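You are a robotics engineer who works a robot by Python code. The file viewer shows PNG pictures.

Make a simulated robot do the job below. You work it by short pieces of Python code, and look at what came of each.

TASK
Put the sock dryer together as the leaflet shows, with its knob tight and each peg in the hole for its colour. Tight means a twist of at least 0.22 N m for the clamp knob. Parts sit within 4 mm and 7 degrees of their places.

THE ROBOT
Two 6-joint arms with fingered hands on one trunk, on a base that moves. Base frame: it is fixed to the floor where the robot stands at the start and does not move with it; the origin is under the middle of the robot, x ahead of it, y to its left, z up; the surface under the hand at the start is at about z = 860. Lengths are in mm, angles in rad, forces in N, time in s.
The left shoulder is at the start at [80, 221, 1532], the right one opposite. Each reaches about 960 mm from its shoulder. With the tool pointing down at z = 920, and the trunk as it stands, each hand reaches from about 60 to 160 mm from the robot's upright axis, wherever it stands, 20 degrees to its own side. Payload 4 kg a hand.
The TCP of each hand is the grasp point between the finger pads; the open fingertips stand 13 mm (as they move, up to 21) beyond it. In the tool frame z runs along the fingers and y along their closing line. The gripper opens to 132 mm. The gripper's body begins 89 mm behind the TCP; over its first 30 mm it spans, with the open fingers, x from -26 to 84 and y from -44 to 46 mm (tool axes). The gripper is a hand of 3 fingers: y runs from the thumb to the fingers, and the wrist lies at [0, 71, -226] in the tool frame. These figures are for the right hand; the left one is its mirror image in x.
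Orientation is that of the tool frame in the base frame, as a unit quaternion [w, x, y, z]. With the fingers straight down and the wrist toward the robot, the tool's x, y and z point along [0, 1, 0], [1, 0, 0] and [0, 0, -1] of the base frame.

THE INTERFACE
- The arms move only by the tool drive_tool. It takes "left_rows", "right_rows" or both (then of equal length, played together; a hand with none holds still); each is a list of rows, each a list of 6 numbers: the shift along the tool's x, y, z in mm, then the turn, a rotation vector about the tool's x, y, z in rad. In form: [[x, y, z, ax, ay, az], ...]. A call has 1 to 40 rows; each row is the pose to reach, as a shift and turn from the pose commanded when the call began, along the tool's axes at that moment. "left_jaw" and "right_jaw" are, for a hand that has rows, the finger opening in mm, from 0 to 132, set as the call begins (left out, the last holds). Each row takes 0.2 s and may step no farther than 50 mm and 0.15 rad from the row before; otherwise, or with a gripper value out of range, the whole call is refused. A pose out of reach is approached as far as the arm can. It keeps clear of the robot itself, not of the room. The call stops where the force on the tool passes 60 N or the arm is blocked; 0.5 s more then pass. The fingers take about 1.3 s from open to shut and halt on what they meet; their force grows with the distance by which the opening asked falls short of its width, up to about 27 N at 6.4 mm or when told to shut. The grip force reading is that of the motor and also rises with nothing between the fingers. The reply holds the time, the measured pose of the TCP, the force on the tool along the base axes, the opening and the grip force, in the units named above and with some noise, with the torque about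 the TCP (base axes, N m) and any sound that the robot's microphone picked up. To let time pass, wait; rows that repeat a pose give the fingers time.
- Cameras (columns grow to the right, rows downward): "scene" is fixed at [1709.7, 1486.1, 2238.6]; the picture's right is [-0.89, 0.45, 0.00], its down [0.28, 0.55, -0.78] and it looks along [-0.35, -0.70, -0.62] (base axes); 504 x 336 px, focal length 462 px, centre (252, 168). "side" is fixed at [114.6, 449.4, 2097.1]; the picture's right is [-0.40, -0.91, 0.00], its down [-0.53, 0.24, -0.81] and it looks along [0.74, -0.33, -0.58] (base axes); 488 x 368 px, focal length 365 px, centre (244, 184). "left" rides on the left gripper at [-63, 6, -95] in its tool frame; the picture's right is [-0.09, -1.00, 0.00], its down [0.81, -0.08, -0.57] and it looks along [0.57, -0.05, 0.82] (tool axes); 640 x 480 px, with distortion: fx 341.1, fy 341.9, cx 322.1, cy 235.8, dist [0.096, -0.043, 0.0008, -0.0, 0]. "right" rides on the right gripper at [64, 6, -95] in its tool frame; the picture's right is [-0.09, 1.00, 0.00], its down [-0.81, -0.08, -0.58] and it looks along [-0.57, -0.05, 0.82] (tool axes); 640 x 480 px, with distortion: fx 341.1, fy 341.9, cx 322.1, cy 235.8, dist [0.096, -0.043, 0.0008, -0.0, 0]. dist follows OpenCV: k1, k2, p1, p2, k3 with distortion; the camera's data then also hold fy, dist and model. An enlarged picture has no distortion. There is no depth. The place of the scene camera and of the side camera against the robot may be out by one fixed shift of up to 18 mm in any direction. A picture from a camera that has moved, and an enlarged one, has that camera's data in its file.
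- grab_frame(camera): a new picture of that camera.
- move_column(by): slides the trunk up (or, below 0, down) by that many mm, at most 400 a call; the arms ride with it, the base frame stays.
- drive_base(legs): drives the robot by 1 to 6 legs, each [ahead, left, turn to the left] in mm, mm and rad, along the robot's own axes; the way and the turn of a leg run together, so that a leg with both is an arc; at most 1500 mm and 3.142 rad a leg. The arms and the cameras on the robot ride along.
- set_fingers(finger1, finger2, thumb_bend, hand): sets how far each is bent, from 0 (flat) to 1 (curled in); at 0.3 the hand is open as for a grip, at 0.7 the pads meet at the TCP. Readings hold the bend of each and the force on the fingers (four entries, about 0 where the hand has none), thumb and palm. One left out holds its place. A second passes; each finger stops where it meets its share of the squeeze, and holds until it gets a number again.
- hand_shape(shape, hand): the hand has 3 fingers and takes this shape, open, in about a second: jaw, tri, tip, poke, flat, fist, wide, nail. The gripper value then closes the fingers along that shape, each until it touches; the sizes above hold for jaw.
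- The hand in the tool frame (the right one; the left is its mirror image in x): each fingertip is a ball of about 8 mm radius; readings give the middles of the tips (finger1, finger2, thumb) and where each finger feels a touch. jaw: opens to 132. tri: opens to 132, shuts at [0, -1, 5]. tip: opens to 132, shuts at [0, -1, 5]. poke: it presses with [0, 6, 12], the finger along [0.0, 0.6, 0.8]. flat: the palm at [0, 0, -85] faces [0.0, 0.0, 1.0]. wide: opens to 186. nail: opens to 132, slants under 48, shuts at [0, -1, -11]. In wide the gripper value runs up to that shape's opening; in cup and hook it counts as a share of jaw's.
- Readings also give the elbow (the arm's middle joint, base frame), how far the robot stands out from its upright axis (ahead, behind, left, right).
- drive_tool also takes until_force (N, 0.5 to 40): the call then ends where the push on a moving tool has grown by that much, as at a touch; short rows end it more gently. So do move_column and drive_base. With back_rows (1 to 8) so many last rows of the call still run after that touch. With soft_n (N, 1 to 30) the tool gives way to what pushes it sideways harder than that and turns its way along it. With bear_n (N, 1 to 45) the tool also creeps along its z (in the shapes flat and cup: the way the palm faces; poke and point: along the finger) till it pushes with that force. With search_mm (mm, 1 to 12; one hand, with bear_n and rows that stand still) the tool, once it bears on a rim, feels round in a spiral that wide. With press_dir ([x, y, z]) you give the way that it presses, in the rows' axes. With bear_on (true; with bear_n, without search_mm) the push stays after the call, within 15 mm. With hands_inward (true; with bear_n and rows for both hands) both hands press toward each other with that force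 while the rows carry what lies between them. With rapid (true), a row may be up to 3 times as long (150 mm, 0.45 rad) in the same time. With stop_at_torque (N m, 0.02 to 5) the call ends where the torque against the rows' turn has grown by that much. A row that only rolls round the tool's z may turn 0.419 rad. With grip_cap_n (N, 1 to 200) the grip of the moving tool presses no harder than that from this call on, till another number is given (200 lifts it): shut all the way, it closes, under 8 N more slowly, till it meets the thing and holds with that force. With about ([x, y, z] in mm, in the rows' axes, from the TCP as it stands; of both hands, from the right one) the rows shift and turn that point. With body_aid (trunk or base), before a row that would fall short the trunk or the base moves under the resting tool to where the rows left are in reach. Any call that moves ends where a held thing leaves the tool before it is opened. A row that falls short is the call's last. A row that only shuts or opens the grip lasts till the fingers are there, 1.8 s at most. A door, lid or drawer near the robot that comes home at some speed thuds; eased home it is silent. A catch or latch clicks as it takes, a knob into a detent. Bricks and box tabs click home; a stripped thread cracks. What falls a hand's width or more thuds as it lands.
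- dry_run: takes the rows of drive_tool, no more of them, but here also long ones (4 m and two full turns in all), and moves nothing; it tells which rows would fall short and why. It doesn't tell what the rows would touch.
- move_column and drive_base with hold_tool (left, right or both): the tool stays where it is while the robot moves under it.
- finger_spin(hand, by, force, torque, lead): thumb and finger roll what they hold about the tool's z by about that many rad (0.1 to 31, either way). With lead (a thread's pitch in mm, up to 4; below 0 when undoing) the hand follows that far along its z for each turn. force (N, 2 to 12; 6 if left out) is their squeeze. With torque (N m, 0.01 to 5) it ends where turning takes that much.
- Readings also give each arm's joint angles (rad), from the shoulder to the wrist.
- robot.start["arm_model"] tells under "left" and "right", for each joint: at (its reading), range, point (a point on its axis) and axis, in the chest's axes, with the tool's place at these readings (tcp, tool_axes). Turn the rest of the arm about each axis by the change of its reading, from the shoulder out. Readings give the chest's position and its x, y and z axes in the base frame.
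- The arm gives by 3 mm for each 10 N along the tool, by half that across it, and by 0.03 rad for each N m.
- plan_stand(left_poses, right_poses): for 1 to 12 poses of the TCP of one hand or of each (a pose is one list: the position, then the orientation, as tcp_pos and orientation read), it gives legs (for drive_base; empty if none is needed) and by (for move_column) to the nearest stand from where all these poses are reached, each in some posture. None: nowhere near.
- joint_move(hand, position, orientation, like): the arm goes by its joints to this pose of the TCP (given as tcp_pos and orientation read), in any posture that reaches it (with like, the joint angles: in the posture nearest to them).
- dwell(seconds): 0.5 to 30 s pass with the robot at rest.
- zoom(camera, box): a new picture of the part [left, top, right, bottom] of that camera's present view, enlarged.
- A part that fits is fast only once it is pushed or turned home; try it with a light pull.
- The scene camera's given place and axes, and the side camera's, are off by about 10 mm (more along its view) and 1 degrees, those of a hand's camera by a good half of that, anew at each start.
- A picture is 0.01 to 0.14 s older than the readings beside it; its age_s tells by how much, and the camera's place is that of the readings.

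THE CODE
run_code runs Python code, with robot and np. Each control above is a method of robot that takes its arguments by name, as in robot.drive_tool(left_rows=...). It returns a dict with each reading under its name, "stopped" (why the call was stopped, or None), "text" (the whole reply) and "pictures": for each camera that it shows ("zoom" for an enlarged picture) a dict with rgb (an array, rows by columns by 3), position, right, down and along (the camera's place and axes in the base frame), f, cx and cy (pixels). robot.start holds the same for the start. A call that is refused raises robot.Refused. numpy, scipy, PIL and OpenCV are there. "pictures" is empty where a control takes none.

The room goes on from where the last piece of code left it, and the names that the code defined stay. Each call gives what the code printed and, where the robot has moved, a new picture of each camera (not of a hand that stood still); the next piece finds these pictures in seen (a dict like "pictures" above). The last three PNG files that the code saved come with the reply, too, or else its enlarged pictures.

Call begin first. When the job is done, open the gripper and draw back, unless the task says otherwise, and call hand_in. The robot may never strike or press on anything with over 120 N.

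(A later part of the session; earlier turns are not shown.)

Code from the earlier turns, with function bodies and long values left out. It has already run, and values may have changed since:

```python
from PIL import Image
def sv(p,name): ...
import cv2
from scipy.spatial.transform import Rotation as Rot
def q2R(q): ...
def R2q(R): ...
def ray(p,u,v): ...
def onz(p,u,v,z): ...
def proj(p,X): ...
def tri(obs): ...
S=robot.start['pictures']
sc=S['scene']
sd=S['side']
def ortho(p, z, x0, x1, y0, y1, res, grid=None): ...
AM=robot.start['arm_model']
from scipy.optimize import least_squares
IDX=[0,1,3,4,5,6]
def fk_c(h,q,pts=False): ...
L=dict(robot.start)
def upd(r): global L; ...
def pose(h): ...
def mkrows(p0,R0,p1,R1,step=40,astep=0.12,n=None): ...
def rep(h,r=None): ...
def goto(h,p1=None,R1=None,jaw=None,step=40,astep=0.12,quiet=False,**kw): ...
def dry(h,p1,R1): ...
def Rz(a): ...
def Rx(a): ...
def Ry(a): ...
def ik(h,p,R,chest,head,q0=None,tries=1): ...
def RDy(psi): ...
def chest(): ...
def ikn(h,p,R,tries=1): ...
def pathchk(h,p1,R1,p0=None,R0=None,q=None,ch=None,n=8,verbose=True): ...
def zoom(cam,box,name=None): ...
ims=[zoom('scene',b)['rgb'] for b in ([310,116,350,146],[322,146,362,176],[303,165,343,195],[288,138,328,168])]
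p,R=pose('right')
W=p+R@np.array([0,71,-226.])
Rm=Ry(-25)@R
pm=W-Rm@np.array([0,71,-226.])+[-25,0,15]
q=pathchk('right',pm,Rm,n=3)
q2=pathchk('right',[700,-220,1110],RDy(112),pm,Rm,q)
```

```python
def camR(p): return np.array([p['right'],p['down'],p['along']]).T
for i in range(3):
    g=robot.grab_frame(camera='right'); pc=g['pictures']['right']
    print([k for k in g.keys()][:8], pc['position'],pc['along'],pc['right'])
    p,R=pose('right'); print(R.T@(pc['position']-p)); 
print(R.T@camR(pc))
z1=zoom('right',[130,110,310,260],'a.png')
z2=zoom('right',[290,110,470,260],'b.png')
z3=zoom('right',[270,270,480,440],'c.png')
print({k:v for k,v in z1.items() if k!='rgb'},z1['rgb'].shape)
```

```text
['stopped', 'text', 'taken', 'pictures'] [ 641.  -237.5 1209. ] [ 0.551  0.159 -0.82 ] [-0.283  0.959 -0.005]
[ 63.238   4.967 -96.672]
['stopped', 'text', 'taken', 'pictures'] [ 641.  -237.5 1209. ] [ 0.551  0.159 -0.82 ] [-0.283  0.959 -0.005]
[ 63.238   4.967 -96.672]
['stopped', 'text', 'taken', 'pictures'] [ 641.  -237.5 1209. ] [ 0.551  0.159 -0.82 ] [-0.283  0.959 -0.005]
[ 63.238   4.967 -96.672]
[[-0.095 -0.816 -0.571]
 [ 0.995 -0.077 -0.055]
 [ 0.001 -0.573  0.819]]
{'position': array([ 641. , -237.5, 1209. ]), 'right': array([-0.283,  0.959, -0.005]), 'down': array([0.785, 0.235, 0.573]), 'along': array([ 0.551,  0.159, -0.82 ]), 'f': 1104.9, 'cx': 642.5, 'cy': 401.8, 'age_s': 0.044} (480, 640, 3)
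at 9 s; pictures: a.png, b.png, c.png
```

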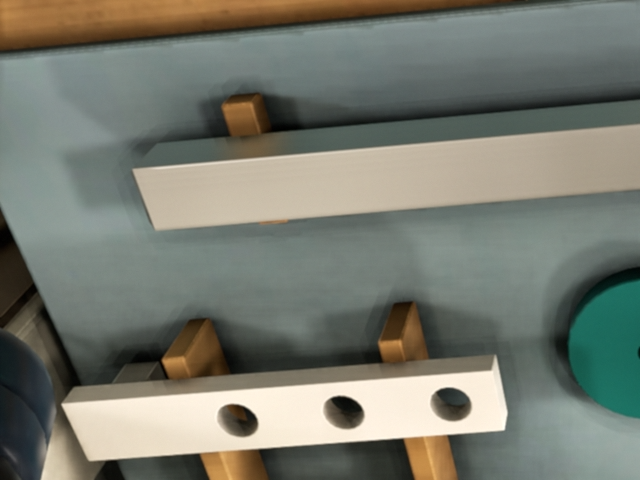

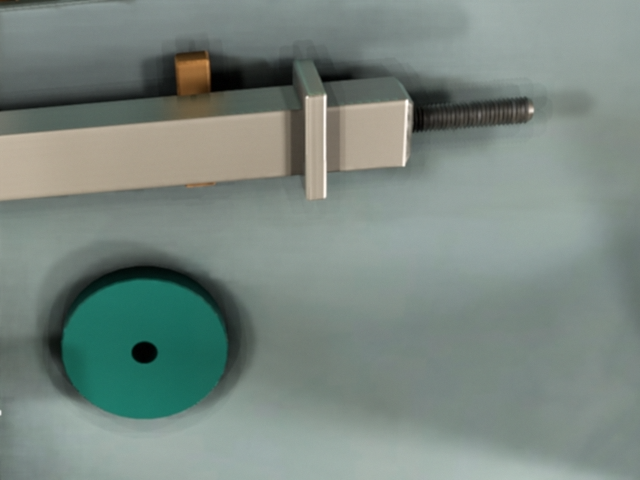

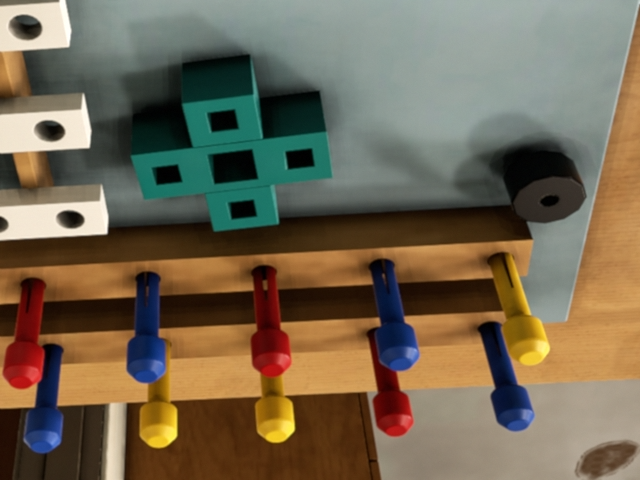

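```python
import time
def hires(cam,box=(0,0,640,480),nx=2,ny=2,f=None):
    x0,y0,x1,y1=box; w=(x1-x0)/nx; h=(y1-y0)/ny; T=[]
    for j in range(ny):
        for i in range(nx):
            m=4
            b=[max(0,x0+i*w-m),max(0,y0+j*h-m),min(640,x0+(i+1)*w+m),min(480,y0+(j+1)*h+m)]
            T.append(zoom(cam,b))
    f=f or round(min(t['f'] for t in T))
    ext=np.array([[(0-t['cx'])/t['f'],(0-t['cy'])/t['f'],(t['rgb'].shape[1]-1-t['cx'])/t['f'],(t['rgb'].shape[0]-1-t['cy'])/t['f']] for t in T])
    a0,b0=ext[:,0].min(),ext[:,1].min();a1,b1=ext[:,2].max(),ext[:,3].max()
    W,H=int((a1-a0)*f),int((b1-b0)*f); cx,cy=-a0*f,-b0*f
    acc=np.zeros((H,W,3),'f4');ws=np.zeros((H,W),'f4')
    for t in T:
        s=f/t['f']; M=np.array([[s,0,cx-s*t['cx']],[0,s,cy-s*t['cy']]])
        hh,ww=t['rgb'].shape[:2]
        wt=np.minimum.outer(np.minimum(np.arange(hh),np.arange(hh)[::-1]),np.minimum(np.arange(ww),np.arange(ww)[::-1])).astype('f4').clip(0,15)**2
        wi=cv2.warpAffine(wt,M,(W,H)); acc+=cv2.warpAffine(t['rgb'].astype('f4'),M,(W,H),flags=cv2.INTER_CUBIC,borderMode=cv2.BORDER_REPLICATE)*wi[...,None]; ws+=wi
    p=dict(T[0]); p.update(rgb=(acc/np.maximum(ws,1e-6)[...,None]).clip(0,255).astype('u1'),f=f,cx=cx,cy=cy,cam=cam)
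    p['pose']=pose(cam) if cam in('left','right') else None
    return p
for i in range(4):
    upd(robot.dwell(seconds=0.5)); rep('right')
    pc=robot.grab_frame(camera='right')['pictures']['right']; p,R=pose('right'); print(pc['position'],R.T@(pc['position']-p),pc['along'])
t=time.time(); H0=hires('right',(80,60,560,450),2,2); print(time.time()-t,H0['rgb'].shape,H0['f']); sv(H0,'a.png')
print(L['text'])
```

```text
right t 9.9 pos [701.6, -218.9, 1112.2] q [0.0, -0.19, 0.982, -0.003] F [-0.2, -0.3, 0.4] T [0.01, 0.02, 0.03] open 131.9 grip 0.0 J [-0.112, 0.66, 0.0, 1.26, -0.675, -1.669, -1.997]  
[ 640.9 -237.5 1208.9] [ 63.367   4.814 -96.658] [ 0.551  0.158 -0.819]
right t 10.4 pos [701.6, -218.9, 1112.1] q [0.0, -0.19, 0.982, -0.002] F [0.3, -0.6, -0.5] T [-0.02, 0.02, 0.03] open 131.9 grip 0.2 J [-0.112, 0.66, 0.0, 1.26, -0.675, -1.669, -1.995]  
[ 641.  -237.5 1208.8] [ 63.238   4.967 -96.672] [ 0.551  0.158 -0.819]
right t 10.9 pos [701.7, -218.9, 1112.2] q [0.0, -0.19, 0.982, -0.002] F [-0.7, 0.1, -1.4] T [-0.01, 0.0, -0.03] open 131.9 grip 0.0 J [-0.112, 0.66, 0.0, 1.26, -0.675, -1.669, -1.995]  
[ 641.  -237.5 1208.8] [ 63.331   5.004 -96.572] [ 0.551  0.158 -0.819]
right t 11.4 pos [701.7, -218.9, 1112.2] q [0.0, -0.19, 0.982, -0.002] F [0.2, 0.4, -0.8] T [-0.01, 0.0, 0.0] open 131.9 grip 0.1 J [-0.112, 0.66, 0.0, 1.26, -0.675, -1.669, -1.995]  
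[ 641.  -237.5 1208.9] [ 63.331   5.004 -96.672] [ 0.551  0.158 -0.819]
7.693127393722534 (931, 1196, 3) 823
clock: 11.4
left_tcp_pos: [628.8, 596.6, 1121.9]
left_orientation: [0.0, 0.985, 0.174, -0.002]
left_wrist_force: [-0.8, -0.2, 0.4]
left_mean force: [0.39, 0.12, -0.04]
left_ft_torque: [-0.01, 0.03, 0.02]
left_opening: 131.7
left_gripper_force: 0.0
left_shape: jaw
left_bend: [0.3, 0.3, 0.3]
left_finger forces: [0.0, 0.0, 0.0, 0.0, 0.0, 0.0]
left_fingertips: [[-12.1, 73.9, 5.0], [12.6, 74.2, 5.1], [0.4, -75.4, 4.5]]
left_joint angles: [0.496, 0.843, 0.0, 0.955, -0.693, -1.651, -1.827]
left_elbow: [348.1, 363.7, 1311.1]
right_tcp_pos: [701.7, -218.9, 1112.2]
right_orientation: [0.0, -0.19, 0.982, -0.002]
right_wrist_force: [0.2, 0.4, -0.8]
right_mean force: [-0.24, -0.05, -0.16]
right_ft_torque: [-0.01, 0.0, 0.0]
right_opening: 131.9
right_gripper_force: 0.1
right_shape: jaw
right_bend: [0.3, 0.3, 0.3]
right_finger forces: [0.0, 0.1, 0.0, 0.0, 0.0, 0.0]
right_fingertips: [[12.2, 74.1, 4.6], [-12.5, 74.0, 5.4], [0.0, -75.0, 3.2]]
right_joint angles: [-0.112, 0.66, 0.0, 1.26, -0.675, -1.669, -1.995]
right_elbow: [335.6, -192.2, 1261.2]
trunk travel left (down, up): [-784.0, 56.0]
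robot x, y, heading: [2.6, -0.5, -0.004]
stands out: [742.0, 290.0, 681.0, 304.0]
chest position: [6.3, 1.0, 1531.2]
chest axes: [[1.0, 0.0, -0.0037], [0.0, 1.0, -0.0011], [0.0037, 0.0011, 1.0]]
at 11 s; pictures: scene, side, a.png
```

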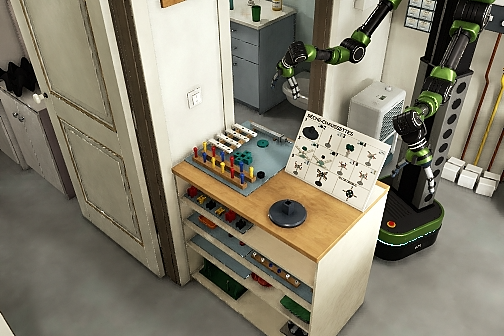

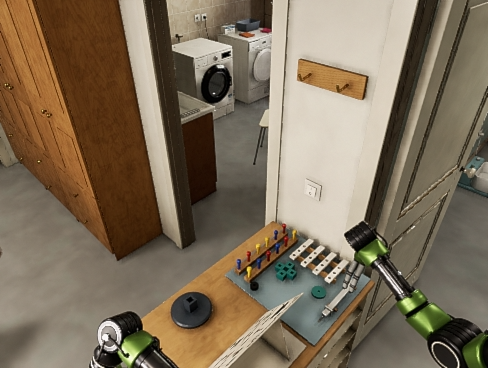

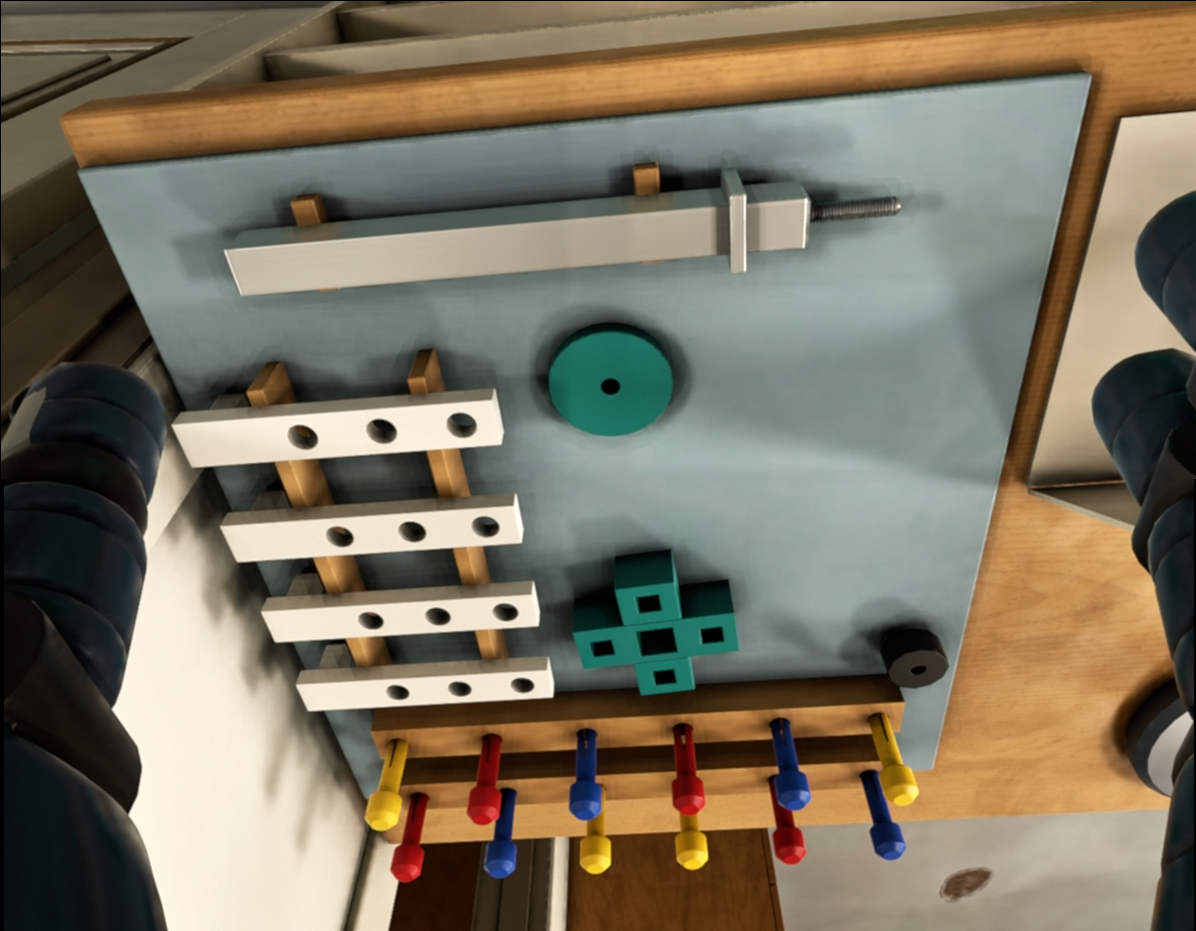

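```python
for n,(u,v) in dict(tBR=(62,120),tB2=(1000,10),mBR=(80,171),mBL=(1089,73),mFL=(935,769),tF1=(800,825),tF2=(1140,811),lb1=(1120,117),lb2=(1030,486)).items(): print(n,onz(H0,u,v,860))
print(repr(H0['along']),H0['along'][0])
```

```text
tBR [ 792.883 -427.559  860.   ]
tB2 [647.619 -79.562 860.   ]
mBR [ 813.245 -421.88   860.   ]
mBL [657.571 -33.342 860.   ]
mFL [1102.248  148.474  860.   ]
tF1 [1200.559   85.594  860.   ]
tF2 [1106.633  326.592  860.   ]
lb1 [668.616 -10.957 860.   ]
lb2 [849.383  63.995 860.   ]
array([ 0.551,  0.158, -0.819]) 0.5515
at 11 s; pictures: none, as the robot has not moved
```

```python
TH=22.0; RT=Rz(TH)
def T(u,v,z): return RT@np.array([u,v,z],float)
def iT(p): return RT.T@np.array(p,float)
def RTD(psi,tu=0,tv=0): return RT@Rx(tu)@Ry(tv)@RDy(psi)  # psi relative to table u
views=[(T(620,-540,1050),RTD(90)),(T(660,-480,1080),RTD(130)),(T(640,-420,1060),RTD(90,0,12)),(T(640,-430,1060),RTD(55,0,-10)),(T(660,-440,1060),RTD(20,0,-22)),(T(640,-450,1080),RTD(85,0,-15))]
p0,R0=pose('right');q=np.array(L['right_joint angles'])
for p1,R1 in views:
    q1=pathchk('right',p1,R1,p0,R0,q,n=5,verbose=False); print(q1)
    if q1 is not None: p0,R0,q=p1,R1,q1
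```

```text
[-0.031  1.02   0.     0.382 -0.698 -1.216 -1.741]
[-0.091  0.852  0.     0.799 -0.409 -1.079 -2.479]
None
[-0.18   0.927  0.     0.608 -0.6   -1.661 -1.135]
[-0.115  0.973  0.     0.533 -0.293 -1.717 -0.589]
[-0.15   0.698  0.     1.066 -0.636 -1.433 -1.646]
at 11 s; pictures: none, as the robot has not moved
```

```python
CAL=[H0]
for k in (0,1,5,3,4):
    p1,R1=views[k]
    goto('right',p1,R1); upd(robot.dwell(seconds=0.5))
    CAL.append(hires('right',(80,20,560,470),2,2))
def sheet(ps,name,w=640,cols=3):
    ims=[cv2.resize(p['rgb'] if isinstance(p,dict) else p,(w,int(w*.85)),interpolation=cv2.INTER_AREA) for p in ps]
    while len(ims)%cols: ims.append(ims[0]*0)
    Image.fromarray(np.vstack([np.hstack(ims[i:i+cols]) for i in range(0,len(ims),cols)])).save(name)
sheet(CAL,'a.png',500)
for c in CAL:
    p,R=c['pose']; print(R.T@(c['position']-p), Rot.from_matrix(R.T@camR(c)).as_rotvec())
```

```text
right t 13.6 pos [775.8, -268.3, 1048.2] q [-0.001, -0.193, 0.981, 0.0] F [-0.3, 0.1, -0.3] T [0.02, 0.03, -0.05] open 131.9 grip 0.2 J [-0.024, 0.958, 0.0, 0.518, -0.679, -1.265, -1.792]  
right t 16.7 pos [792.0, -199.1, 1081.4] q [0.001, -0.513, 0.858, -0.003] F [-0.3, -0.1, 0.7] T [0.01, 0.01, 0.01] open 131.9 grip 0.0 J [-0.086, 0.831, 0.0, 0.859, -0.407, -1.105, -2.489]  
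right t 19.2 pos [765.5, -177.2, 1080.9] q [0.125, -0.147, 0.981, 0.031] F [-0.6, 0.8, 0.2] T [0.02, 0.0, 0.0] open 131.9 grip 0.0 J [-0.143, 0.695, 0.0, 1.087, -0.63, -1.443, -1.658]  
right t 21.2 pos [753.4, -159.0, 1059.0] q [0.076, 0.113, 0.99, 0.04] F [-0.2, 0.5, -0.2] T [0.0, 0.01, -0.04] open 131.9 grip 0.1 J [-0.176, 0.89, 0.0, 0.689, -0.606, -1.693, -1.155]  
right t 23.5 pos [774.9, -159.3, 1058.7] q [0.131, 0.401, 0.896, 0.139] F [0.4, 0.2, -0.1] T [0.01, 0.01, 0.03] open 131.9 grip 0.0 J [-0.11, 0.93, 0.0, 0.63, -0.29, -1.765, -0.602]  
[ 63.331   5.004 -96.672] [-0.461 -0.509  1.609]
[ 62.705   5.96  -96.675] [-0.465 -0.506  1.606]
[ 62.888   5.085 -94.848] [-0.467 -0.507  1.608]
[ 63.552   4.209 -95.462] [-0.459 -0.507  1.609]
[ 62.339   6.478 -95.69 ] [-0.462 -0.508  1.606]
[ 61.411   6.846 -96.808] [-0.463 -0.509  1.606]
at 24 s; pictures: scene, right, side, a.png
```

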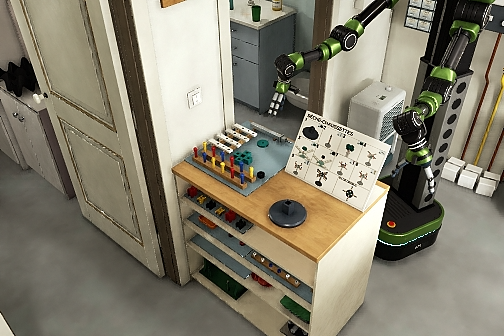

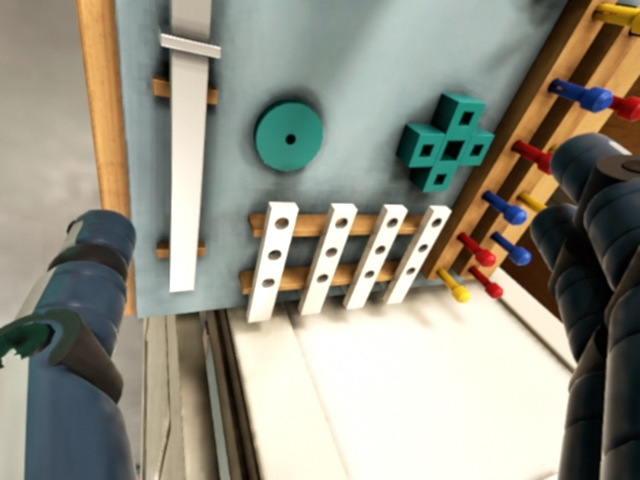

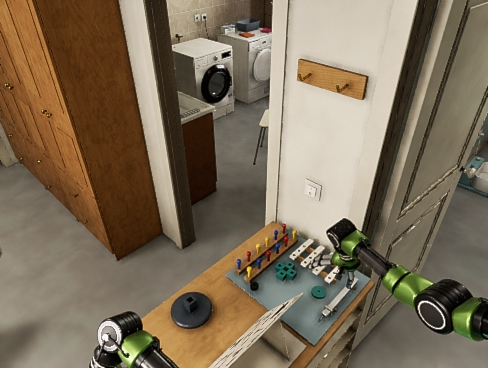

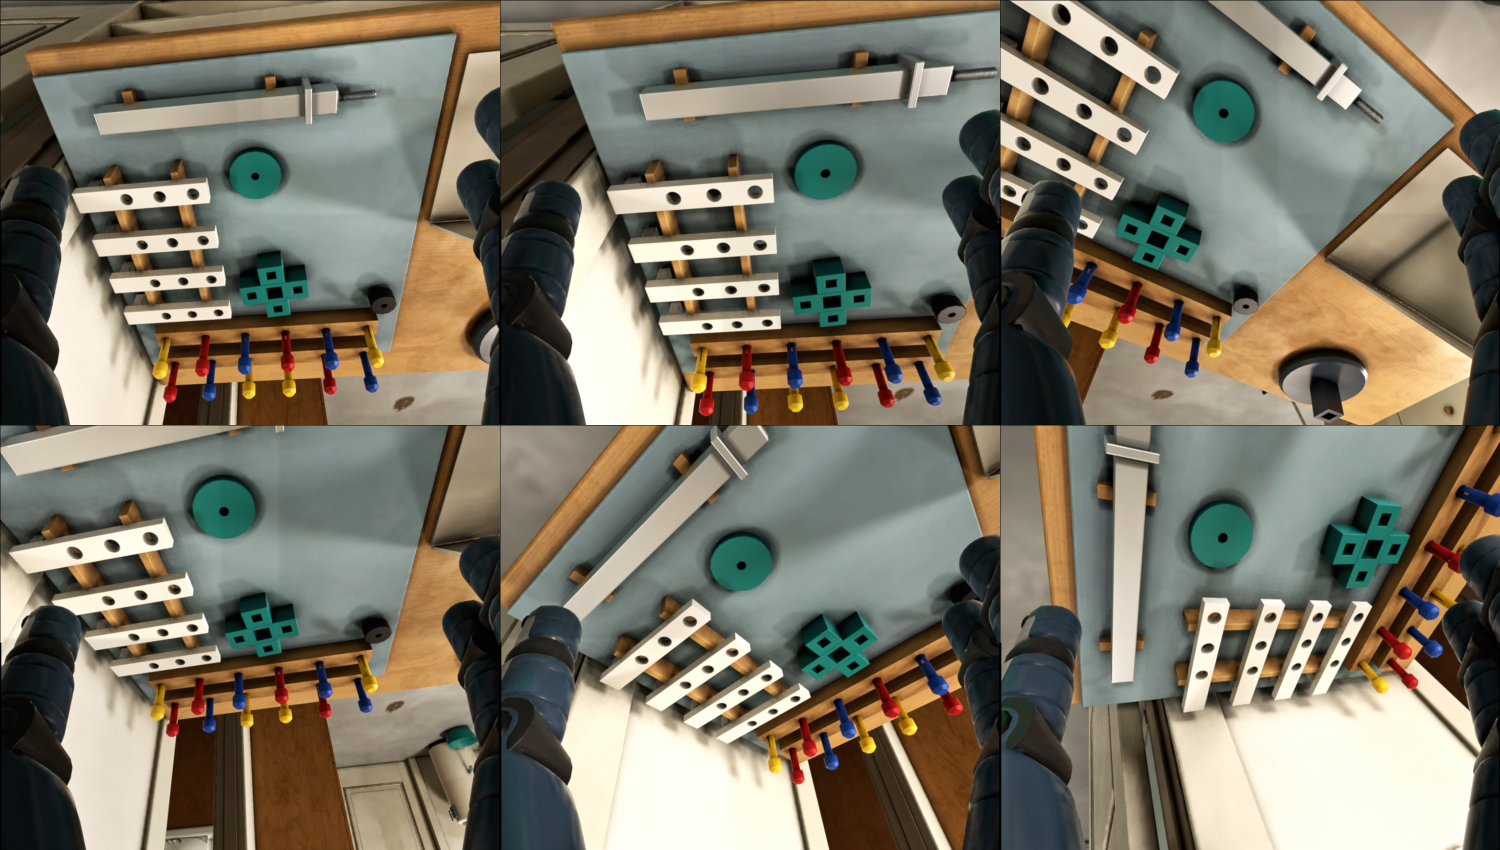

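```python
def blob(p,X,rad,win=2.2,frac=0.7):
    uv=proj(p,X)[0]; d=np.linalg.norm(np.array(X)-p['position']); r=rad*p['f']/d; w=int(r*win+6)
    u,v=int(uv[0]),int(uv[1]); H,W=p['rgb'].shape[:2]
    if u-w<3 or v-w<3 or u+w>W-3 or v+w>H-3: return None
    g=p['rgb'][v-w:v+w+1,u-w:u+w+1].astype('f4').max(2)
    g=cv2.resize(g,None,fx=4,fy=4,interpolation=cv2.INTER_CUBIC)
    hi=np.percentile(g,75)
    m=(g<hi*frac).astype('u1'); n,lab,stt,cen=cv2.connectedComponentsWithStats(m)
    best=None
    for i in range(1,n):
        x,y,ww,hh,a=stt[i]
        if x==0 or y==0 or x+ww>=g.shape[1] or y+hh>=g.shape[0] or a<0.25*np.pi*(4*r)**2: continue
        c=cv2.convexHull(np.argwhere(lab==i)[:,::-1].astype('i4')); M=cv2.moments(c); cc=np.array([M['m10'],M['m01']])/M['m00']
        cc=(cc+.5)/4-.5+[u-w,v-w]
        if best is None or np.linalg.norm(cc-uv)<np.linalg.norm(best-uv): best=cc
    return best
f0={'disc':((610,386),4),'h0':((657,641),8),'h1':((650,603),5),'h2':((712,635),5),'h3':((664,677),5),'h4':((602,648),5)}
for i,row in enumerate([[(303,437),(381,431),(461,425)],[(340,536),(412,531),(485,526)],[(371,620),(437,616),(505,612)],[(398,692),(459,688),(523,685)]]):
    for j,uv in enumerate(row): f0[f'a{i}{j}']=(uv,6)
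print(tri([(H0,610,386),(CAL[5],(1221-1000)*CAL[5]['rgb'].shape[1]/500,(537-425)*CAL[5]['rgb'].shape[0]/425)]))
print(tri([(H0,657,641),(CAL[5],(1372-1000)*CAL[5]['rgb'].shape[1]/500,(548-425)*CAL[5]['rgb'].shape[0]/425)]))
print(tri([(H0,461,425),(CAL[5],(1214-1000)*CAL[5]['rgb'].shape[1]/500,(617-425)*CAL[5]['rgb'].shape[0]/425)]))
```

```text
(array([ 839.495, -177.878,  882.442]), [0.3, 0.3])
(array([ 986.448, -106.161,  897.727]), [0.4, 0.4])
(array([ 863.349, -240.561,  907.69 ]), [0.5, 0.5])
at 24 s; pictures: none, as the robot has not moved
```

```python
X0={k:onz(H0,*uv,{'d':882.4,'h':897.7,'a':907.7}[k[0]]) for k,(uv,r) in f0.items()}
OB=[]
for i,c in enumerate(CAL):
    for k in X0:
        b=blob(c,X0[k],f0[k][1],frac=0.75 if k[0]=='a' else 0.5,win=1.8)
        if b is not None: OB.append((i,k,b))
print(len(OB))
def corr_cam(c,x,mode):
    c=dict(c)
    if mode=='cam': R=camR(c); u,_,vt=np.linalg.svd(R); R=u@vt; o=np.array(c['position'])
    else:
        p,Rt=c['pose']; R=Rt@Rot.from_rotvec([-0.463,-0.508,1.607]).as_matrix(); o=p+Rt@np.array([63,5.5,-96])
    o=o+R@x[:3]; R=R@Rot.from_rotvec(x[3:6]).as_matrix()
    c.update(position=o,right=R[:,0],down=R[:,1],along=R[:,2]); return c
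def bundle(CAL,OB,X0,mode):
    ks=list(X0)
    def f(x):
        cs=[corr_cam(c,x[:6],mode) for c in CAL]; P=x[6:].reshape(-1,3)
        return np.r_[np.concatenate([proj(cs[i],P[ks.index(k)])[0]-b for i,k,b in OB]),x[:3]/10,x[3:6]/0.02]
    s=least_squares(f,np.r_[np.zeros(6),np.array([X0[k] for k in ks]).ravel()],loss='soft_l1',x_scale='jac')
    res=s.fun[:-6].reshape(-1,2)
    cov=np.linalg.inv(s.jac.T@s.jac)
    print(mode,'x',s.x[:3],np.degrees(s.x[3:6]),'sd',np.sqrt(np.diag(cov))[:3],'rms',np.sqrt((res**2).mean()),'med',np.median(np.abs(res)))
    for i in range(len(CAL)): print(i,np.median(res[[o[0]==i for o in OB]],0),end='; ')
    print()
    return s.x[:6],dict(zip(ks,s.x[6:].reshape(-1,3)))
xa,Pa=bundle(CAL,OB,X0,'cam'); xb,Pb=bundle(CAL,OB,X0,'tcp')
for k in Pa: print(k,iT(Pa[k]),iT(Pb[k]))
```

```text
102
cam x [-5.44   0.418  8.291] [0.255 0.197 0.348] sd [0.696 0.774 0.66 ] rms 1.141143939850446 med 0.546110161664302
0 [ 0.407 -0.474]; 1 [-0.165  0.139]; 2 [-0.993 -0.495]; 3 [2.888 0.265]; 4 [-0.495  1.155]; 5 [-0.744 -0.385]; 
tcp x [5.143 7.306 2.168] [ 0.911 -1.055  0.54 ] sd [0.724 0.834 0.666] rms 1.0985288241669924 med 0.6790876175318772
0 [-0.873 -0.533]; 1 [ 0.334 -0.337]; 2 [0.089 1.692]; 3 [-0.516 -1.192]; 4 [0.569 0.4  ]; 5 [0.429 0.236]; 
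disc [ 712.28  -483.235  878.81 ] [ 712.131 -479.73   884.731]
h0 [ 871.839 -472.575  894.463] [ 874.387 -471.437  896.904]
h1 [ 840.833 -475.094  894.808] [ 842.534 -473.465  898.125]
h2 [ 869.035 -441.959  894.98 ] [ 871.548 -440.495  897.604]
h3 [ 902.02  -470.079  894.998] [ 905.43  -469.388  896.66 ]
h4 [ 873.45  -503.284  895.166] [ 876.022 -502.545  897.431]
a00 [ 708.454 -620.378  904.848] [ 706.866 -616.804  911.883]
a01 [ 708.711 -584.743  904.86 ] [ 707.509 -580.942  911.881]
a02 [ 708.904 -548.638  905.298] [ 708.033 -545.04   912.117]
a10 [ 768.005 -620.698  904.98 ] [ 766.9   -618.168  910.996]
a11 [ 767.935 -584.424  905.584] [ 767.894 -582.734  910.411]
a12 [ 768.431 -548.904  905.494] [ 768.361 -546.583  910.732]
a20 [ 826.875 -620.269  905.785] [ 827.844 -620.576  909.169]
a21 [ 827.212 -584.828  905.829] [ 828.244 -584.316  909.333]
a22 [ 827.737 -549.291  905.737] [ 828.786 -548.176  909.454]
a30 [ 887.345 -621.602  905.039] [ 886.927 -621.013  909.261]
a31 [ 887.426 -585.866  905.36 ] [ 887.519 -585.044  909.233]
a32 [ 887.96  -550.121  905.351] [ 888.368 -549.133  909.087]
at 24 s; pictures: none, as the robot has not moved
```

```python
def bundle2(CAL,OB,X0,mode,sp=0.6,sr=0.002,fs=False):
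    ks=list(X0); n=len(CAL)
    def f(x):
        cs=[]
        for i,c in enumerate(CAL):
            c=corr_cam(corr_cam(c,x[:6],mode),x[7+6*i:13+6*i],'cam'); c['f']=c['f']*(1+x[6]); cs.append(c)
        P=x[7+6*n:].reshape(-1,3); D=x[7:7+6*n].reshape(-1,6)
        return np.r_[np.concatenate([proj(cs[i],P[ks.index(k)])[0]-b for i,k,b in OB])/0.4,x[:3]/5,x[3:6]/0.01,x[6]/(0.02 if fs else 1e-5),(D[:,:3]/sp).ravel(),(D[:,3:]/sr).ravel()]
    s=least_squares(f,np.r_[np.zeros(7+6*n),np.array([X0[k] for k in ks]).ravel()],loss='soft_l1',x_scale='jac')
    res=s.fun[:2*len(OB)].reshape(-1,2)*.4
    cov=np.linalg.inv(s.jac.T@s.jac)
    print(mode,'cost',round(s.cost,1),'x',s.x[:3],np.degrees(s.x[3:6]),'f',s.x[6],'sd',np.sqrt(np.diag(cov))[:3],'rms',np.sqrt((res**2).mean()),'med',np.median(np.abs(res)))
    D=s.x[7:7+6*n].reshape(-1,6).copy(); D[:,3:]*=1000; print(D)
    P=dict(zip(ks,s.x[7+6*n:].reshape(-1,3)))
    print([iT(P[k]) for k in ('disc','h0','a00','a02','a30','a32') if k in P])
    return s.x[:7],P
for m in ('cam','tcp'):
    for fs in (False,True): bundle2(CAL,OB,Pa,m,fs=fs)
```

```text
cam cost 8.2 x [-1.839  2.583  4.393] [ 0.309 -0.175  0.214] f 2.1764190198606578e-08 sd [1.055 1.875 2.714] rms 0.06790588004970592 med 0.03340138176369578
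[[-0.146 -0.184  0.615  0.62   1.04   0.552]
 [-0.2   -0.013  0.199  0.387 -1.089  1.328]
 [ 0.082  0.179 -0.853  0.125 -0.393 -0.395]
 [ 1.234  0.301 -0.308 -0.806  1.39  -0.441]
 [-0.365  0.11  -0.087 -0.765 -0.359 -0.065]
 [-0.002 -0.391  0.316  0.576 -0.501 -0.648]]
[array([ 711.799, -482.019,  882.353]), array([ 872.434, -471.636,  897.054]), array([ 707.831, -618.926,  909.093]), array([ 708.436, -547.447,  909.089]), array([ 887.254, -620.75 ,  908.543]), array([ 887.763, -549.09 ,  908.688])]
cam cost 7.8 x [-1.971  2.444  3.831] [ 0.29  -0.15   0.195] f 0.003647353393323632 sd [1.054 1.859 2.732] rms 0.06979126680402155 med 0.04135723091431487
[[-0.163 -0.158  0.533  0.5    1.016  0.51 ]
 [-0.188  0.029  0.181  0.211 -0.498  1.094]
 [ 0.085  0.118 -0.714  0.174 -0.518 -0.33 ]
 [ 1.342  0.319 -0.286 -0.47   0.952 -0.404]
 [-0.342  0.098 -0.117 -0.882 -0.498  0.   ]
 [-0.024 -0.408  0.352  0.601 -0.409 -0.636]]
[array([ 711.743, -482.011,  882.613]), array([ 871.68 , -471.586,  897.489]), array([ 707.879, -618.624,  909.227]), array([ 708.425, -547.301,  909.244]), array([ 886.487, -620.094,  908.935]), array([ 886.959, -548.731,  909.09 ])]
tcp cost 6.9 x [-0.524  2.636  2.97 ] [ 0.173 -0.129  0.31 ] f -3.2253115829540567e-09 sd [0.976 1.866 2.668] rms 0.062080912397357225 med 0.03809018179114787
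[[-0.789 -0.637 -0.024  0.831 -1.649  1.382]
 [ 0.215  0.173 -0.156 -0.413  1.17   0.545]
 [-0.02   0.621  0.358 -1.045  0.213 -0.033]
 [ 0.014 -0.343 -0.214  1.623 -1.162 -0.255]
 [ 0.033 -0.109  0.12  -0.539  0.207 -0.773]
 [ 0.263  0.313 -0.011 -0.061  0.824 -0.478]]
[array([ 711.891, -480.521,  883.707]), array([ 872.403, -470.247,  899.118]), array([ 707.77 , -617.557,  910.339]), array([ 708.442, -546.041,  910.326]), array([ 887.11 , -619.394,  910.579]), array([ 887.693, -547.736,  910.735])]
tcp cost 6.8 x [-0.5    2.653  3.023] [ 0.177 -0.133  0.314] f -0.0005400793755237761 sd [0.993 1.872 2.702] rms 0.06232809483820751 med 0.03994864435276213
[[-0.78  -0.643 -0.02   0.842 -1.65   1.388]
 [ 0.212  0.167 -0.151 -0.389  1.07   0.579]
 [-0.017  0.644  0.345 -1.058  0.23  -0.04 ]
 [ 0.009 -0.342 -0.214  1.557 -1.107 -0.267]
 [ 0.034 -0.109  0.125 -0.524  0.23  -0.784]
 [ 0.266  0.313 -0.016 -0.063  0.809 -0.483]]
[array([ 711.905, -480.512,  883.65 ]), array([ 872.547, -470.246,  899.035]), array([ 707.767, -617.614,  910.3  ]), array([ 708.448, -546.063,  910.286]), array([ 887.258, -619.507,  910.501]), array([ 887.846, -547.794,  910.658])]
at 24 s; pictures: none, as the robot has not moved
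```

```python
XC={'right':dict(cam=np.r_[-1.839,2.583,4.393,np.radians([0.309,-0.175,0.214])],tcp=np.r_[-0.524,2.636,2.97,np.radians([0.173,-0.129,0.31])])}
def fix(c):
    h=c['cam']
    if h not in XC: return c
    a=corr_cam(c,XC[h]['cam'],'cam'); b=corr_cam(c,XC[h]['tcp'],'tcp')
    R=Rot.from_matrix(np.array([camR(a),camR(b)])).mean().as_matrix()
    a.update(position=(a['position']+b['position'])/2,right=R[:,0],down=R[:,1],along=R[:,2]); return a
def pview(p,o,ar,au,r0,r1,u0,u1,res,grid=10,lab=None):
    rs=np.arange(r0,r1,res); us=np.arange(u1,u0,-res)
    Rr,U=np.meshgrid(rs,us)
    P=np.array(o)+Rr[...,None]*np.array(ar)+U[...,None]*np.array(au)
    Q=P-np.array(p['position']); c=Q@camR(p)
    x=c[...,0]/c[...,2];y=c[...,1]/c[...,2]
    if p.get('dist') is not None:
        k1,k2,p1,p2,k3=p['dist']; r2=x*x+y*y; g=1+k1*r2+k2*r2*r2; x,y=x*g+2*p1*x*y+p2*(r2+2*x*x), y*g+p1*(r2+2*y*y)+2*p2*x*y
    im=cv2.remap(p['rgb'],(x*p['f']+p['cx']).astype('f4'),(y*p.get('fy',p['f'])+p['cy']).astype('f4'),cv2.INTER_CUBIC)
    if grid:
        ov=im.copy(); lab=lab or grid*2
        for g in np.arange(np.ceil(r0/grid)*grid,r1,grid):
            c_=int(round((g-r0)/res)); cv2.line(ov,(c_,0),(c_,im.shape[0]),(255,0,255),1)
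        for g in np.arange(np.ceil(u0/grid)*grid,u1,grid):
            r_=int(round((u1-g)/res)); cv2.line(ov,(0,r_),(im.shape[1],r_),(255,0,255),1)
        im=cv2.addWeighted(ov,.25,im,.75,0)
        for g in np.arange(np.ceil(r0/lab)*lab,r1,lab): cv2.putText(im,str(int(g)),(int(round((g-r0)/res))+1,11),0,.36,(255,255,0),1)
        for g in np.arange(np.ceil(u0/lab)*lab,u1,lab): cv2.putText(im,str(int(g)),(1,int(round((u1-g)/res))-2),0,.36,(255,255,0),1)
    return im
U_=RT[:,0];V_=RT[:,1];Z_=np.array([0,0,1.])
def topv(p,z,v0,v1,u0,u1,res,**k): # as seen from the front side: right=+v, up=-u  (labels: right=v, up=-u)
    return pview(p,[0,0,z],V_,-U_,v0,v1,-u1,-u0,res,**k)
def save(im,name): Image.fromarray(im).save(name)
C=[fix(c) for c in CAL]
def sc_(i,x,y): return (C[i],(x-500*(i%3))*C[i]['rgb'].shape[1]/500,(y-425*(i//3))*C[i]['rgb'].shape[0]/425)
for n,o in dict(c1=[(C[0],225,251),sc_(5,1112,681)],c2=[(C[0],242,295),sc_(5,1133,681)],mat=[(C[0],80,171),sc_(5,1083,706)],matL=[(C[0],1089,73),sc_(2,1457,124)]).items():
    X,e=tri(o); print(n,iT(X),e)
save(np.vstack([topv(C[i],902,-680,-320,590,680,0.25) for i in (0,1,5)]),'a.png')
```

```text
c1 [ 621.981 -623.736  902.537] [0.9, 0.9]
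c2 [ 640.238 -622.508  905.715] [0.3, 0.3]
mat [ 593.92  -686.22   873.231] [0.3, 0.3]
matL [ 595.827 -288.801  877.481] [0.2, 0.2]
at 24 s; pictures: a.png
```

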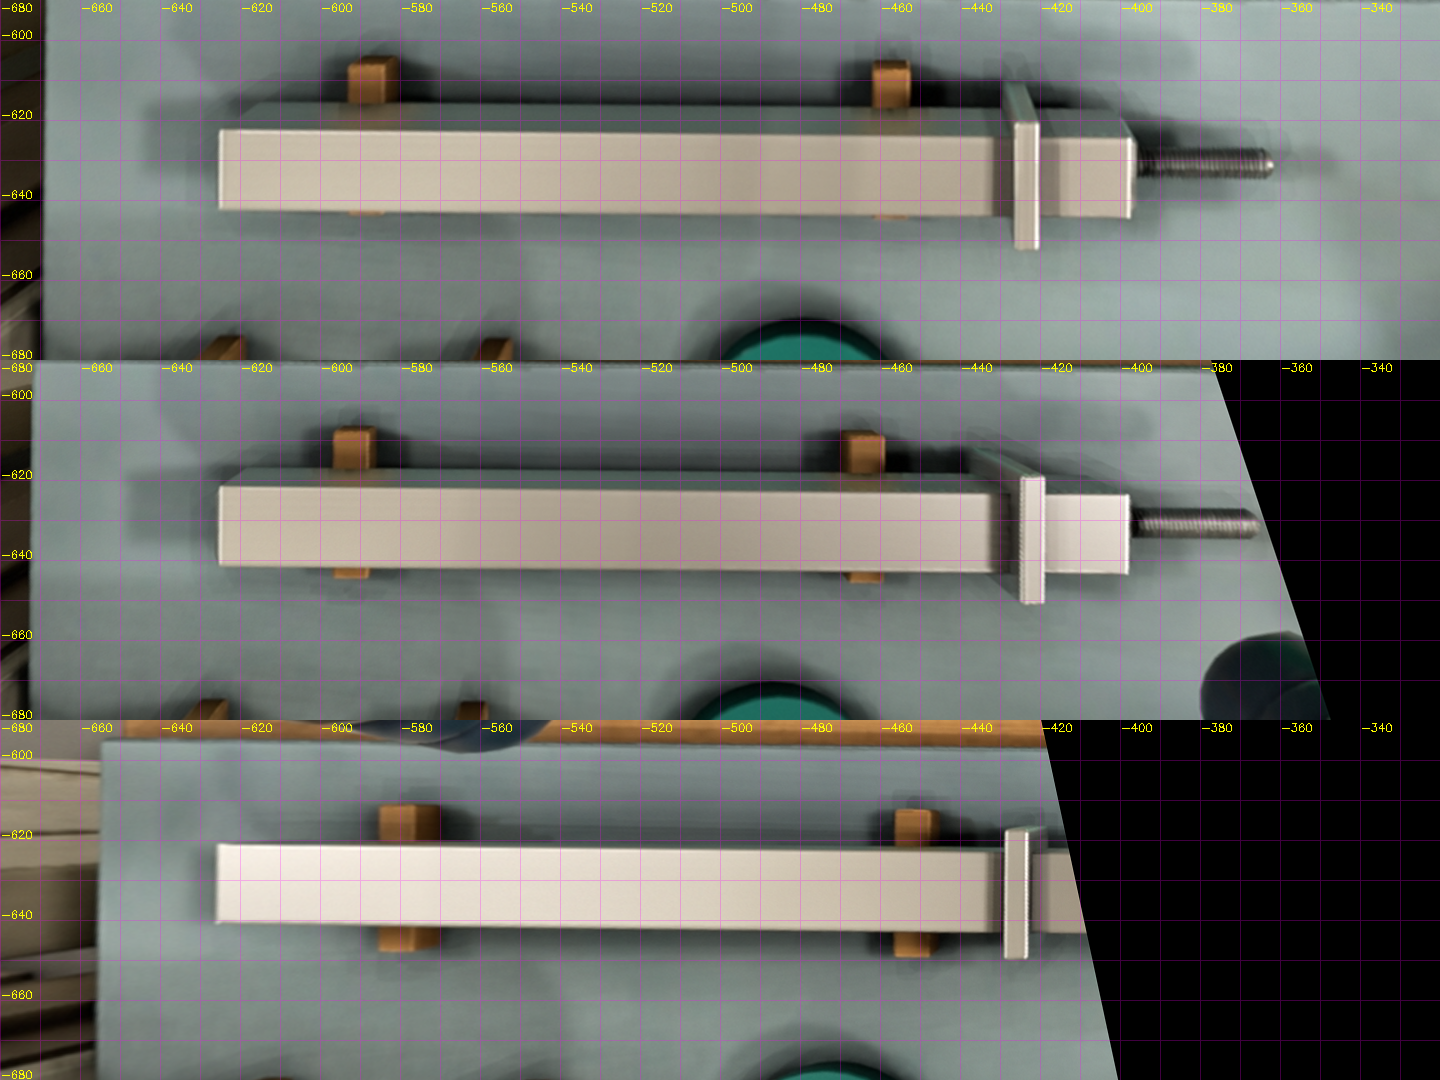

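```python
pl=robot.grab_frame(camera='left')['pictures']['left']; pl0=S['left']
for n,uv in dict(f1=(527,140),f2=(478,255),f3=(447,328),sq1=(419,335),sq2=(405,378),tb=(268,123),ward=(188,337),stain=(302,415),green=(385,460)).items(): print(n,iT(onz(pl,*uv,0)))
print('table corner',iT(onz(pl,196,310,870)), 'leaflet',iT(onz(pl,135,63,870)))
for n,uv in dict(f1=(431,258),f2=(327,246),f3=(252,239),sq1=(234,220),sq2=(188,217)).items(): print(n,iT(onz(pl0,*uv,0)))
for n,uv in dict(ward=(293,650),frame=(455,620),frame2=(488,600)).items(): print(n,iT(onz(sd,uv[0]/2.5,uv[1]/2.5,0)))
for n,uv in dict(door=(408,692),frame=(452,714),tb=(912,755),white=(1230,490)).items(): print(n,iT(onz(sc,uv[0]/2.5,uv[1]/2.5,0)))
a=topv(pl,0,-800,1800,-500,3000,5,grid=250,lab=500)
b=topv(pl0,0,-800,1800,-500,3000,5,grid=250,lab=500)
c=topv(sd,0,-1200,1400,-500,3000,5,grid=250,lab=500)
save(np.hstack([a,b,c]),'a.png')
```

```text
f1 [1136.683 1064.153    0.   ]
f2 [1655.442 1061.773    0.   ]
f3 [2142.282 1052.612    0.   ]
sq1 [2208.57   920.215    0.   ]
sq2 [2595.558  918.342    0.   ]
tb [1122.819  146.049    0.   ]
ward [2291.863 -313.965    0.   ]
stain [3043.778  315.28     0.   ]
green [3624.586  959.276    0.   ]
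table corner [1123.99   154.573  870.   ] leaflet [806.872 150.138 870.   ]
f1 [1124.904 1057.914    0.   ]
f2 [1627.573 1046.715    0.   ]
f3 [2134.036 1047.057    0.   ]
sq1 [2201.509  917.966    0.   ]
sq2 [2599.65   915.093    0.   ]
ward [2308.228 -329.907    0.   ]
frame [2053.625 -753.068    0.   ]
frame2 [2047.906 -883.241    0.   ]
door [1161.834 -834.819    0.   ]
frame [1135.29  -706.664    0.   ]
tb [517.781 169.793   0.   ]
white [-888.295  395.627    0.   ]
at 24 s; pictures: a.png
```

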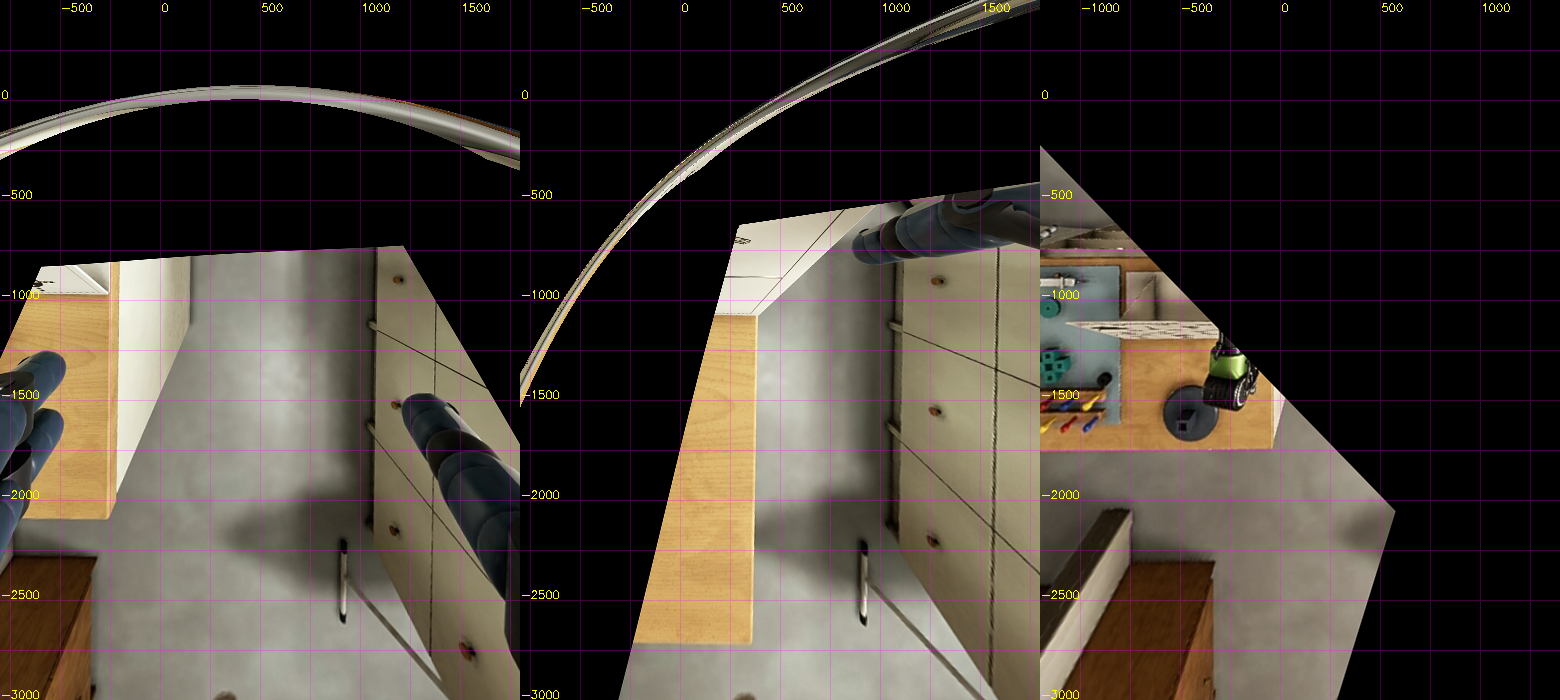

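```python
def stand(u,v,hd,z): 
    p=T(u,v,z); return p+Rz(TH+hd)@np.array([4,1,0]),np.radians(TH+hd)
Rg=RTD(-0.56)
for su in (150,200,240):
  for sz in (1530,1580):
    for z in (895,960,1000):
        o=ik('right',T(631.6,-510,z),Rg,*stand(su,-280,0,sz),q0=[0,.7,0,.8,0,-1.9,0])
        print(su,sz,z,[x[IDX] for x in o])
print(ik('left',[430,230,1080],RDy(-90),*chest(),q0=L['left_joint angles']))
pathchk('left',[430,260,1080],Ry(-15)@RDy(-90),n=4)
```

```text
150 1530 895 []
150 1530 960 []
150 1530 1000 []
150 1580 895 []
150 1580 960 []
150 1580 1000 []
200 1530 895 []
200 1530 960 []
200 1530 1000 []
200 1580 895 []
200 1580 960 []
200 1580 1000 []
240 1530 895 []
240 1530 960 []
240 1530 1000 []
240 1580 895 []
240 1580 960 []
240 1580 1000 []
[]
0.25 [ 0.42   0.526  1.476 -0.687 -1.765 -1.924]
0.5 [ 0.309  0.274  1.835 -0.688 -1.815 -1.929]
0.75 [ 0.145  0.044  2.095 -0.706 -1.83  -1.851]
1.0 [-0.105 -0.162  2.266 -0.755 -1.844 -1.679]
at 24 s; pictures: none, as the robot has not moved
```

```python
for su,sv_,hd in [(240,-100,0),(240,0,0),(240,60,0),(200,0,0),(200,0,-22),(200,-100,-22),(150,-100,-22),(100,-200,0)]:
  for sz in (1500,1580):
    out=[]
    for z in (895,940,980):
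        o=ik('right',T(631.6,-510,z),Rg,*stand(su,sv_,hd,sz),q0=[0.5,.9,0,.6,0.3,-1.8,0.5],tries=1)
        out.append(np.round(o[0][IDX],2) if o else None)
    print(su,sv_,hd,sz,*out)
```

```text
240 -100 0 1500 None None None
240 -100 0 1580 None None None
240 0 0 1500 None None None
240 0 0 1580 [ 0.65  0.33  1.   -0.42 -1.9  -0.66] None None
240 60 0 1500 None None None
240 60 0 1580 [ 0.74  0.48  0.76 -0.46 -1.78 -0.7 ] [ 0.74  0.42  1.01 -0.48 -1.94 -0.79] None
200 0 0 1500 None None None
200 0 0 1580 [ 0.6   0.45  0.81 -0.38 -1.85 -0.59] None None
200 0 -22 1500 [ 0.11  0.63  0.75 -0.34 -2.   -0.53] None None
200 0 -22 1580 None [ 0.11  0.72  0.47 -0.32 -1.82 -0.47] None
200 -100 -22 1500 None None None
200 -100 -22 1580 [-0.05  0.6   0.55 -0.21 -1.82 -0.3 ] None None
150 -100 -22 1500 None None None
150 -100 -22 1580 None [-0.08  0.83  0.26 -0.19 -1.77 -0.27] None
100 -200 0 1500 None None None
100 -200 0 1580 [ 0.17  0.54  0.66 -0.11 -1.89 -0.16] None None
at 24 s; pictures: none, as the robot has not moved
```

```python
def rv(a,t):
    a=np.asarray(a,float); K=np.array([[0,-a[2],a[1]],[a[2],0,-a[0]],[-a[1],a[0],0]]); return np.eye(3)+np.sin(t)*K+(1-np.cos(t))*K@K
def wrap(a): return (a+np.pi)%(2*np.pi)-np.pi
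KIN={}
for h in AM:
    m=AM[h]; A=[np.array(a)/(np.linalg.norm(a) or 1) for a in m['axis']]; P=np.array(m['point'])
    p,R=fk_c(h,m['at']); Wt=R.T@(P[5]-p)
    rad=P[5]-P[1]; az=np.arctan2(rad[1],rad[0]); er=np.array([np.cos(az),np.sin(az),0])
    d1=P[3]-P[1]; d2=P[5]-P[3]
    a1=np.arctan2(d1[2],d1@er); a2=np.arctan2(d2[2],d2@er)
    KIN[h]=dict(A=A,S=P[1],Wt=Wt,az=az,a1=a1,a2=a2,l1=np.hypot(d1[2],d1@er),l2=np.hypot(d2[2],d2@er),R=R,rg=np.array(m['range']),at=np.array(m['at']),s1=np.sign(A[0][2]))
def aik(h,p,R,chest,head):
    k=KIN[h]; C=rv([0,0,1],head); pc=C.T@(np.array(p)-chest); Rc=C.T@R; A=k['A']
    d=pc+Rc@k['Wt']-k['S']; az=np.arctan2(d[1],d[0]); r=np.hypot(d[0],d[1]); D=np.linalg.norm(d)
    c=(D*D-k['l1']**2-k['l2']**2)/(2*k['l1']*k['l2'])
    if abs(c)>1: return []
    e=np.arccos(c); a1=np.arctan2(d[2],r)-np.arctan2(k['l2']*np.sin(e),k['l1']+k['l2']*np.cos(e))
    q=k['at'].copy(); q[0]+=k['s1']*wrap(az-k['az']); q[1]+=a1-k['a1']; q[3]+=e-(k['a2']-k['a1'])
    R3=rv(A[0],q[0]-k['at'][0])@rv(A[1],q[1]-k['at'][1])@rv(A[3],q[3]-k['at'][3])
    M=R3.T@Rc@k['R'].T
    R0=rv(A[5],-k['at'][5]); b=R0@A[6]; sg=np.sign(b@A[4])
    M2=M@R0.T
    B=np.array([A[4],A[5]-A[4]*(A[4]@A[5]),np.cross(A[4],A[5])]).T; B/=np.linalg.norm(B,axis=0)
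    e1,e2,e3=Rot.from_matrix(B.T@M2@B).as_euler('XYX'); out=[]
    for f1,f2,f3 in ((e1,e2,e3),(e1+np.pi,-e2,e3+np.pi)):
        qq=q.copy(); qq[4]=wrap(k['at'][4]+f1); qq[5]=f2; qq[6]=wrap(k['at'][6]+sg*f3); out.append(qq)
    return out
def margin(h,q):
    rg=KIN[h]['rg']; m=np.minimum(q-rg[:,0],rg[:,1]-q); m[3]=min(q[3]-0.3,rg[3,1]-q[3]); return m[IDX].min()
def best(h,p,R,ch,neg=True):
    o=aik(h,p,R,*ch)
    if neg: o=[q for q in o if q[5]<=0]
    if not o: return -9,None
    q=max(o,key=lambda q:margin(h,q)); return margin(h,q),q
for h in AM: print(aik(h,*pose(h),*chest()),L[h+'_joint angles'])
res=[]
for su in range(100,261,20):
  for sv_ in range(-200,301,50):
    for hd in (0,-22):
      if su+ (290 if hd==0 else 360)>545: continue
      for sz in (1400,1450,1500,1530,1580):
        m=min(best('right',T(631.6,-510,z),Rg,stand(su,sv_,hd,sz))[0] for z in (893,930,975))
        res.append((round(m,2),su,sv_,hd,sz))
res.sort(reverse=True); print(res[:25])
```

```text
[array([0.5  , 0.852, 0.   , 0.92 , 2.448, 1.638, 1.324]), array([ 0.5  ,  0.852,  0.   ,  0.92 , -0.694, -1.638, -1.817])] [0.496, 0.841, 0.0, 0.956, -0.693, -1.653, -1.827]
[array([-0.115,  0.96 ,  0.   ,  0.554,  2.854,  1.727,  2.552]), array([-0.115,  0.96 ,  0.   ,  0.554, -0.287, -1.727, -0.589])] [-0.108, 0.93, 0.0, 0.63, -0.29, -1.765, -0.604]
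[(np.float64(0.04), 240, 100, 0, 1580), (np.float64(0.0), 240, 150, 0, 1530), (np.float64(-0.03), 200, 50, 0, 1580), (np.float64(-0.04), 240, 250, 0, 1400), (np.float64(-0.04), 220, 50, 0, 1580), (np.float64(-0.04), 200, 150, 0, 1500), (np.float64(-0.05), 240, 50, 0, 1580), (np.float64(-0.05), 180, 100, 0, 1530), (np.float64(-0.06), 220, 200, 0, 1450), (np.float64(-0.06), 220, 150, 0, 1500), (np.float64(-0.07), 240, 150, 0, 1500), (np.float64(-0.07), 200, 100, 0, 1530), (np.float64(-0.07), 160, 0, 0, 1580), (np.float64(-0.08), 240, 200, 0, 1450), (np.float64(-0.09), 220, 100, 0, 1530), (np.float64(-0.09), 180, 0, 0, 1580), (np.float64(-0.09), 140, 50, 0, 1530), (np.float64(-0.1), 240, 100, 0, 1530), (np.float64(-0.1), 160, 100, 0, 1500), (np.float64(-0.11), 200, 0, 0, 1580), (np.float64(-0.11), 160, 150, 0, 1450), (np.float64(-0.12), 220, 0, 0, 1580), (np.float64(-0.12), 180, 200, 0, 1400), (np.float64(-0.12), 160, 50, 0, 1530), (np.float64(-0.12), 140, -50, 0, 1580)]
at 24 s; pictures: none, as the robot has not moved
```

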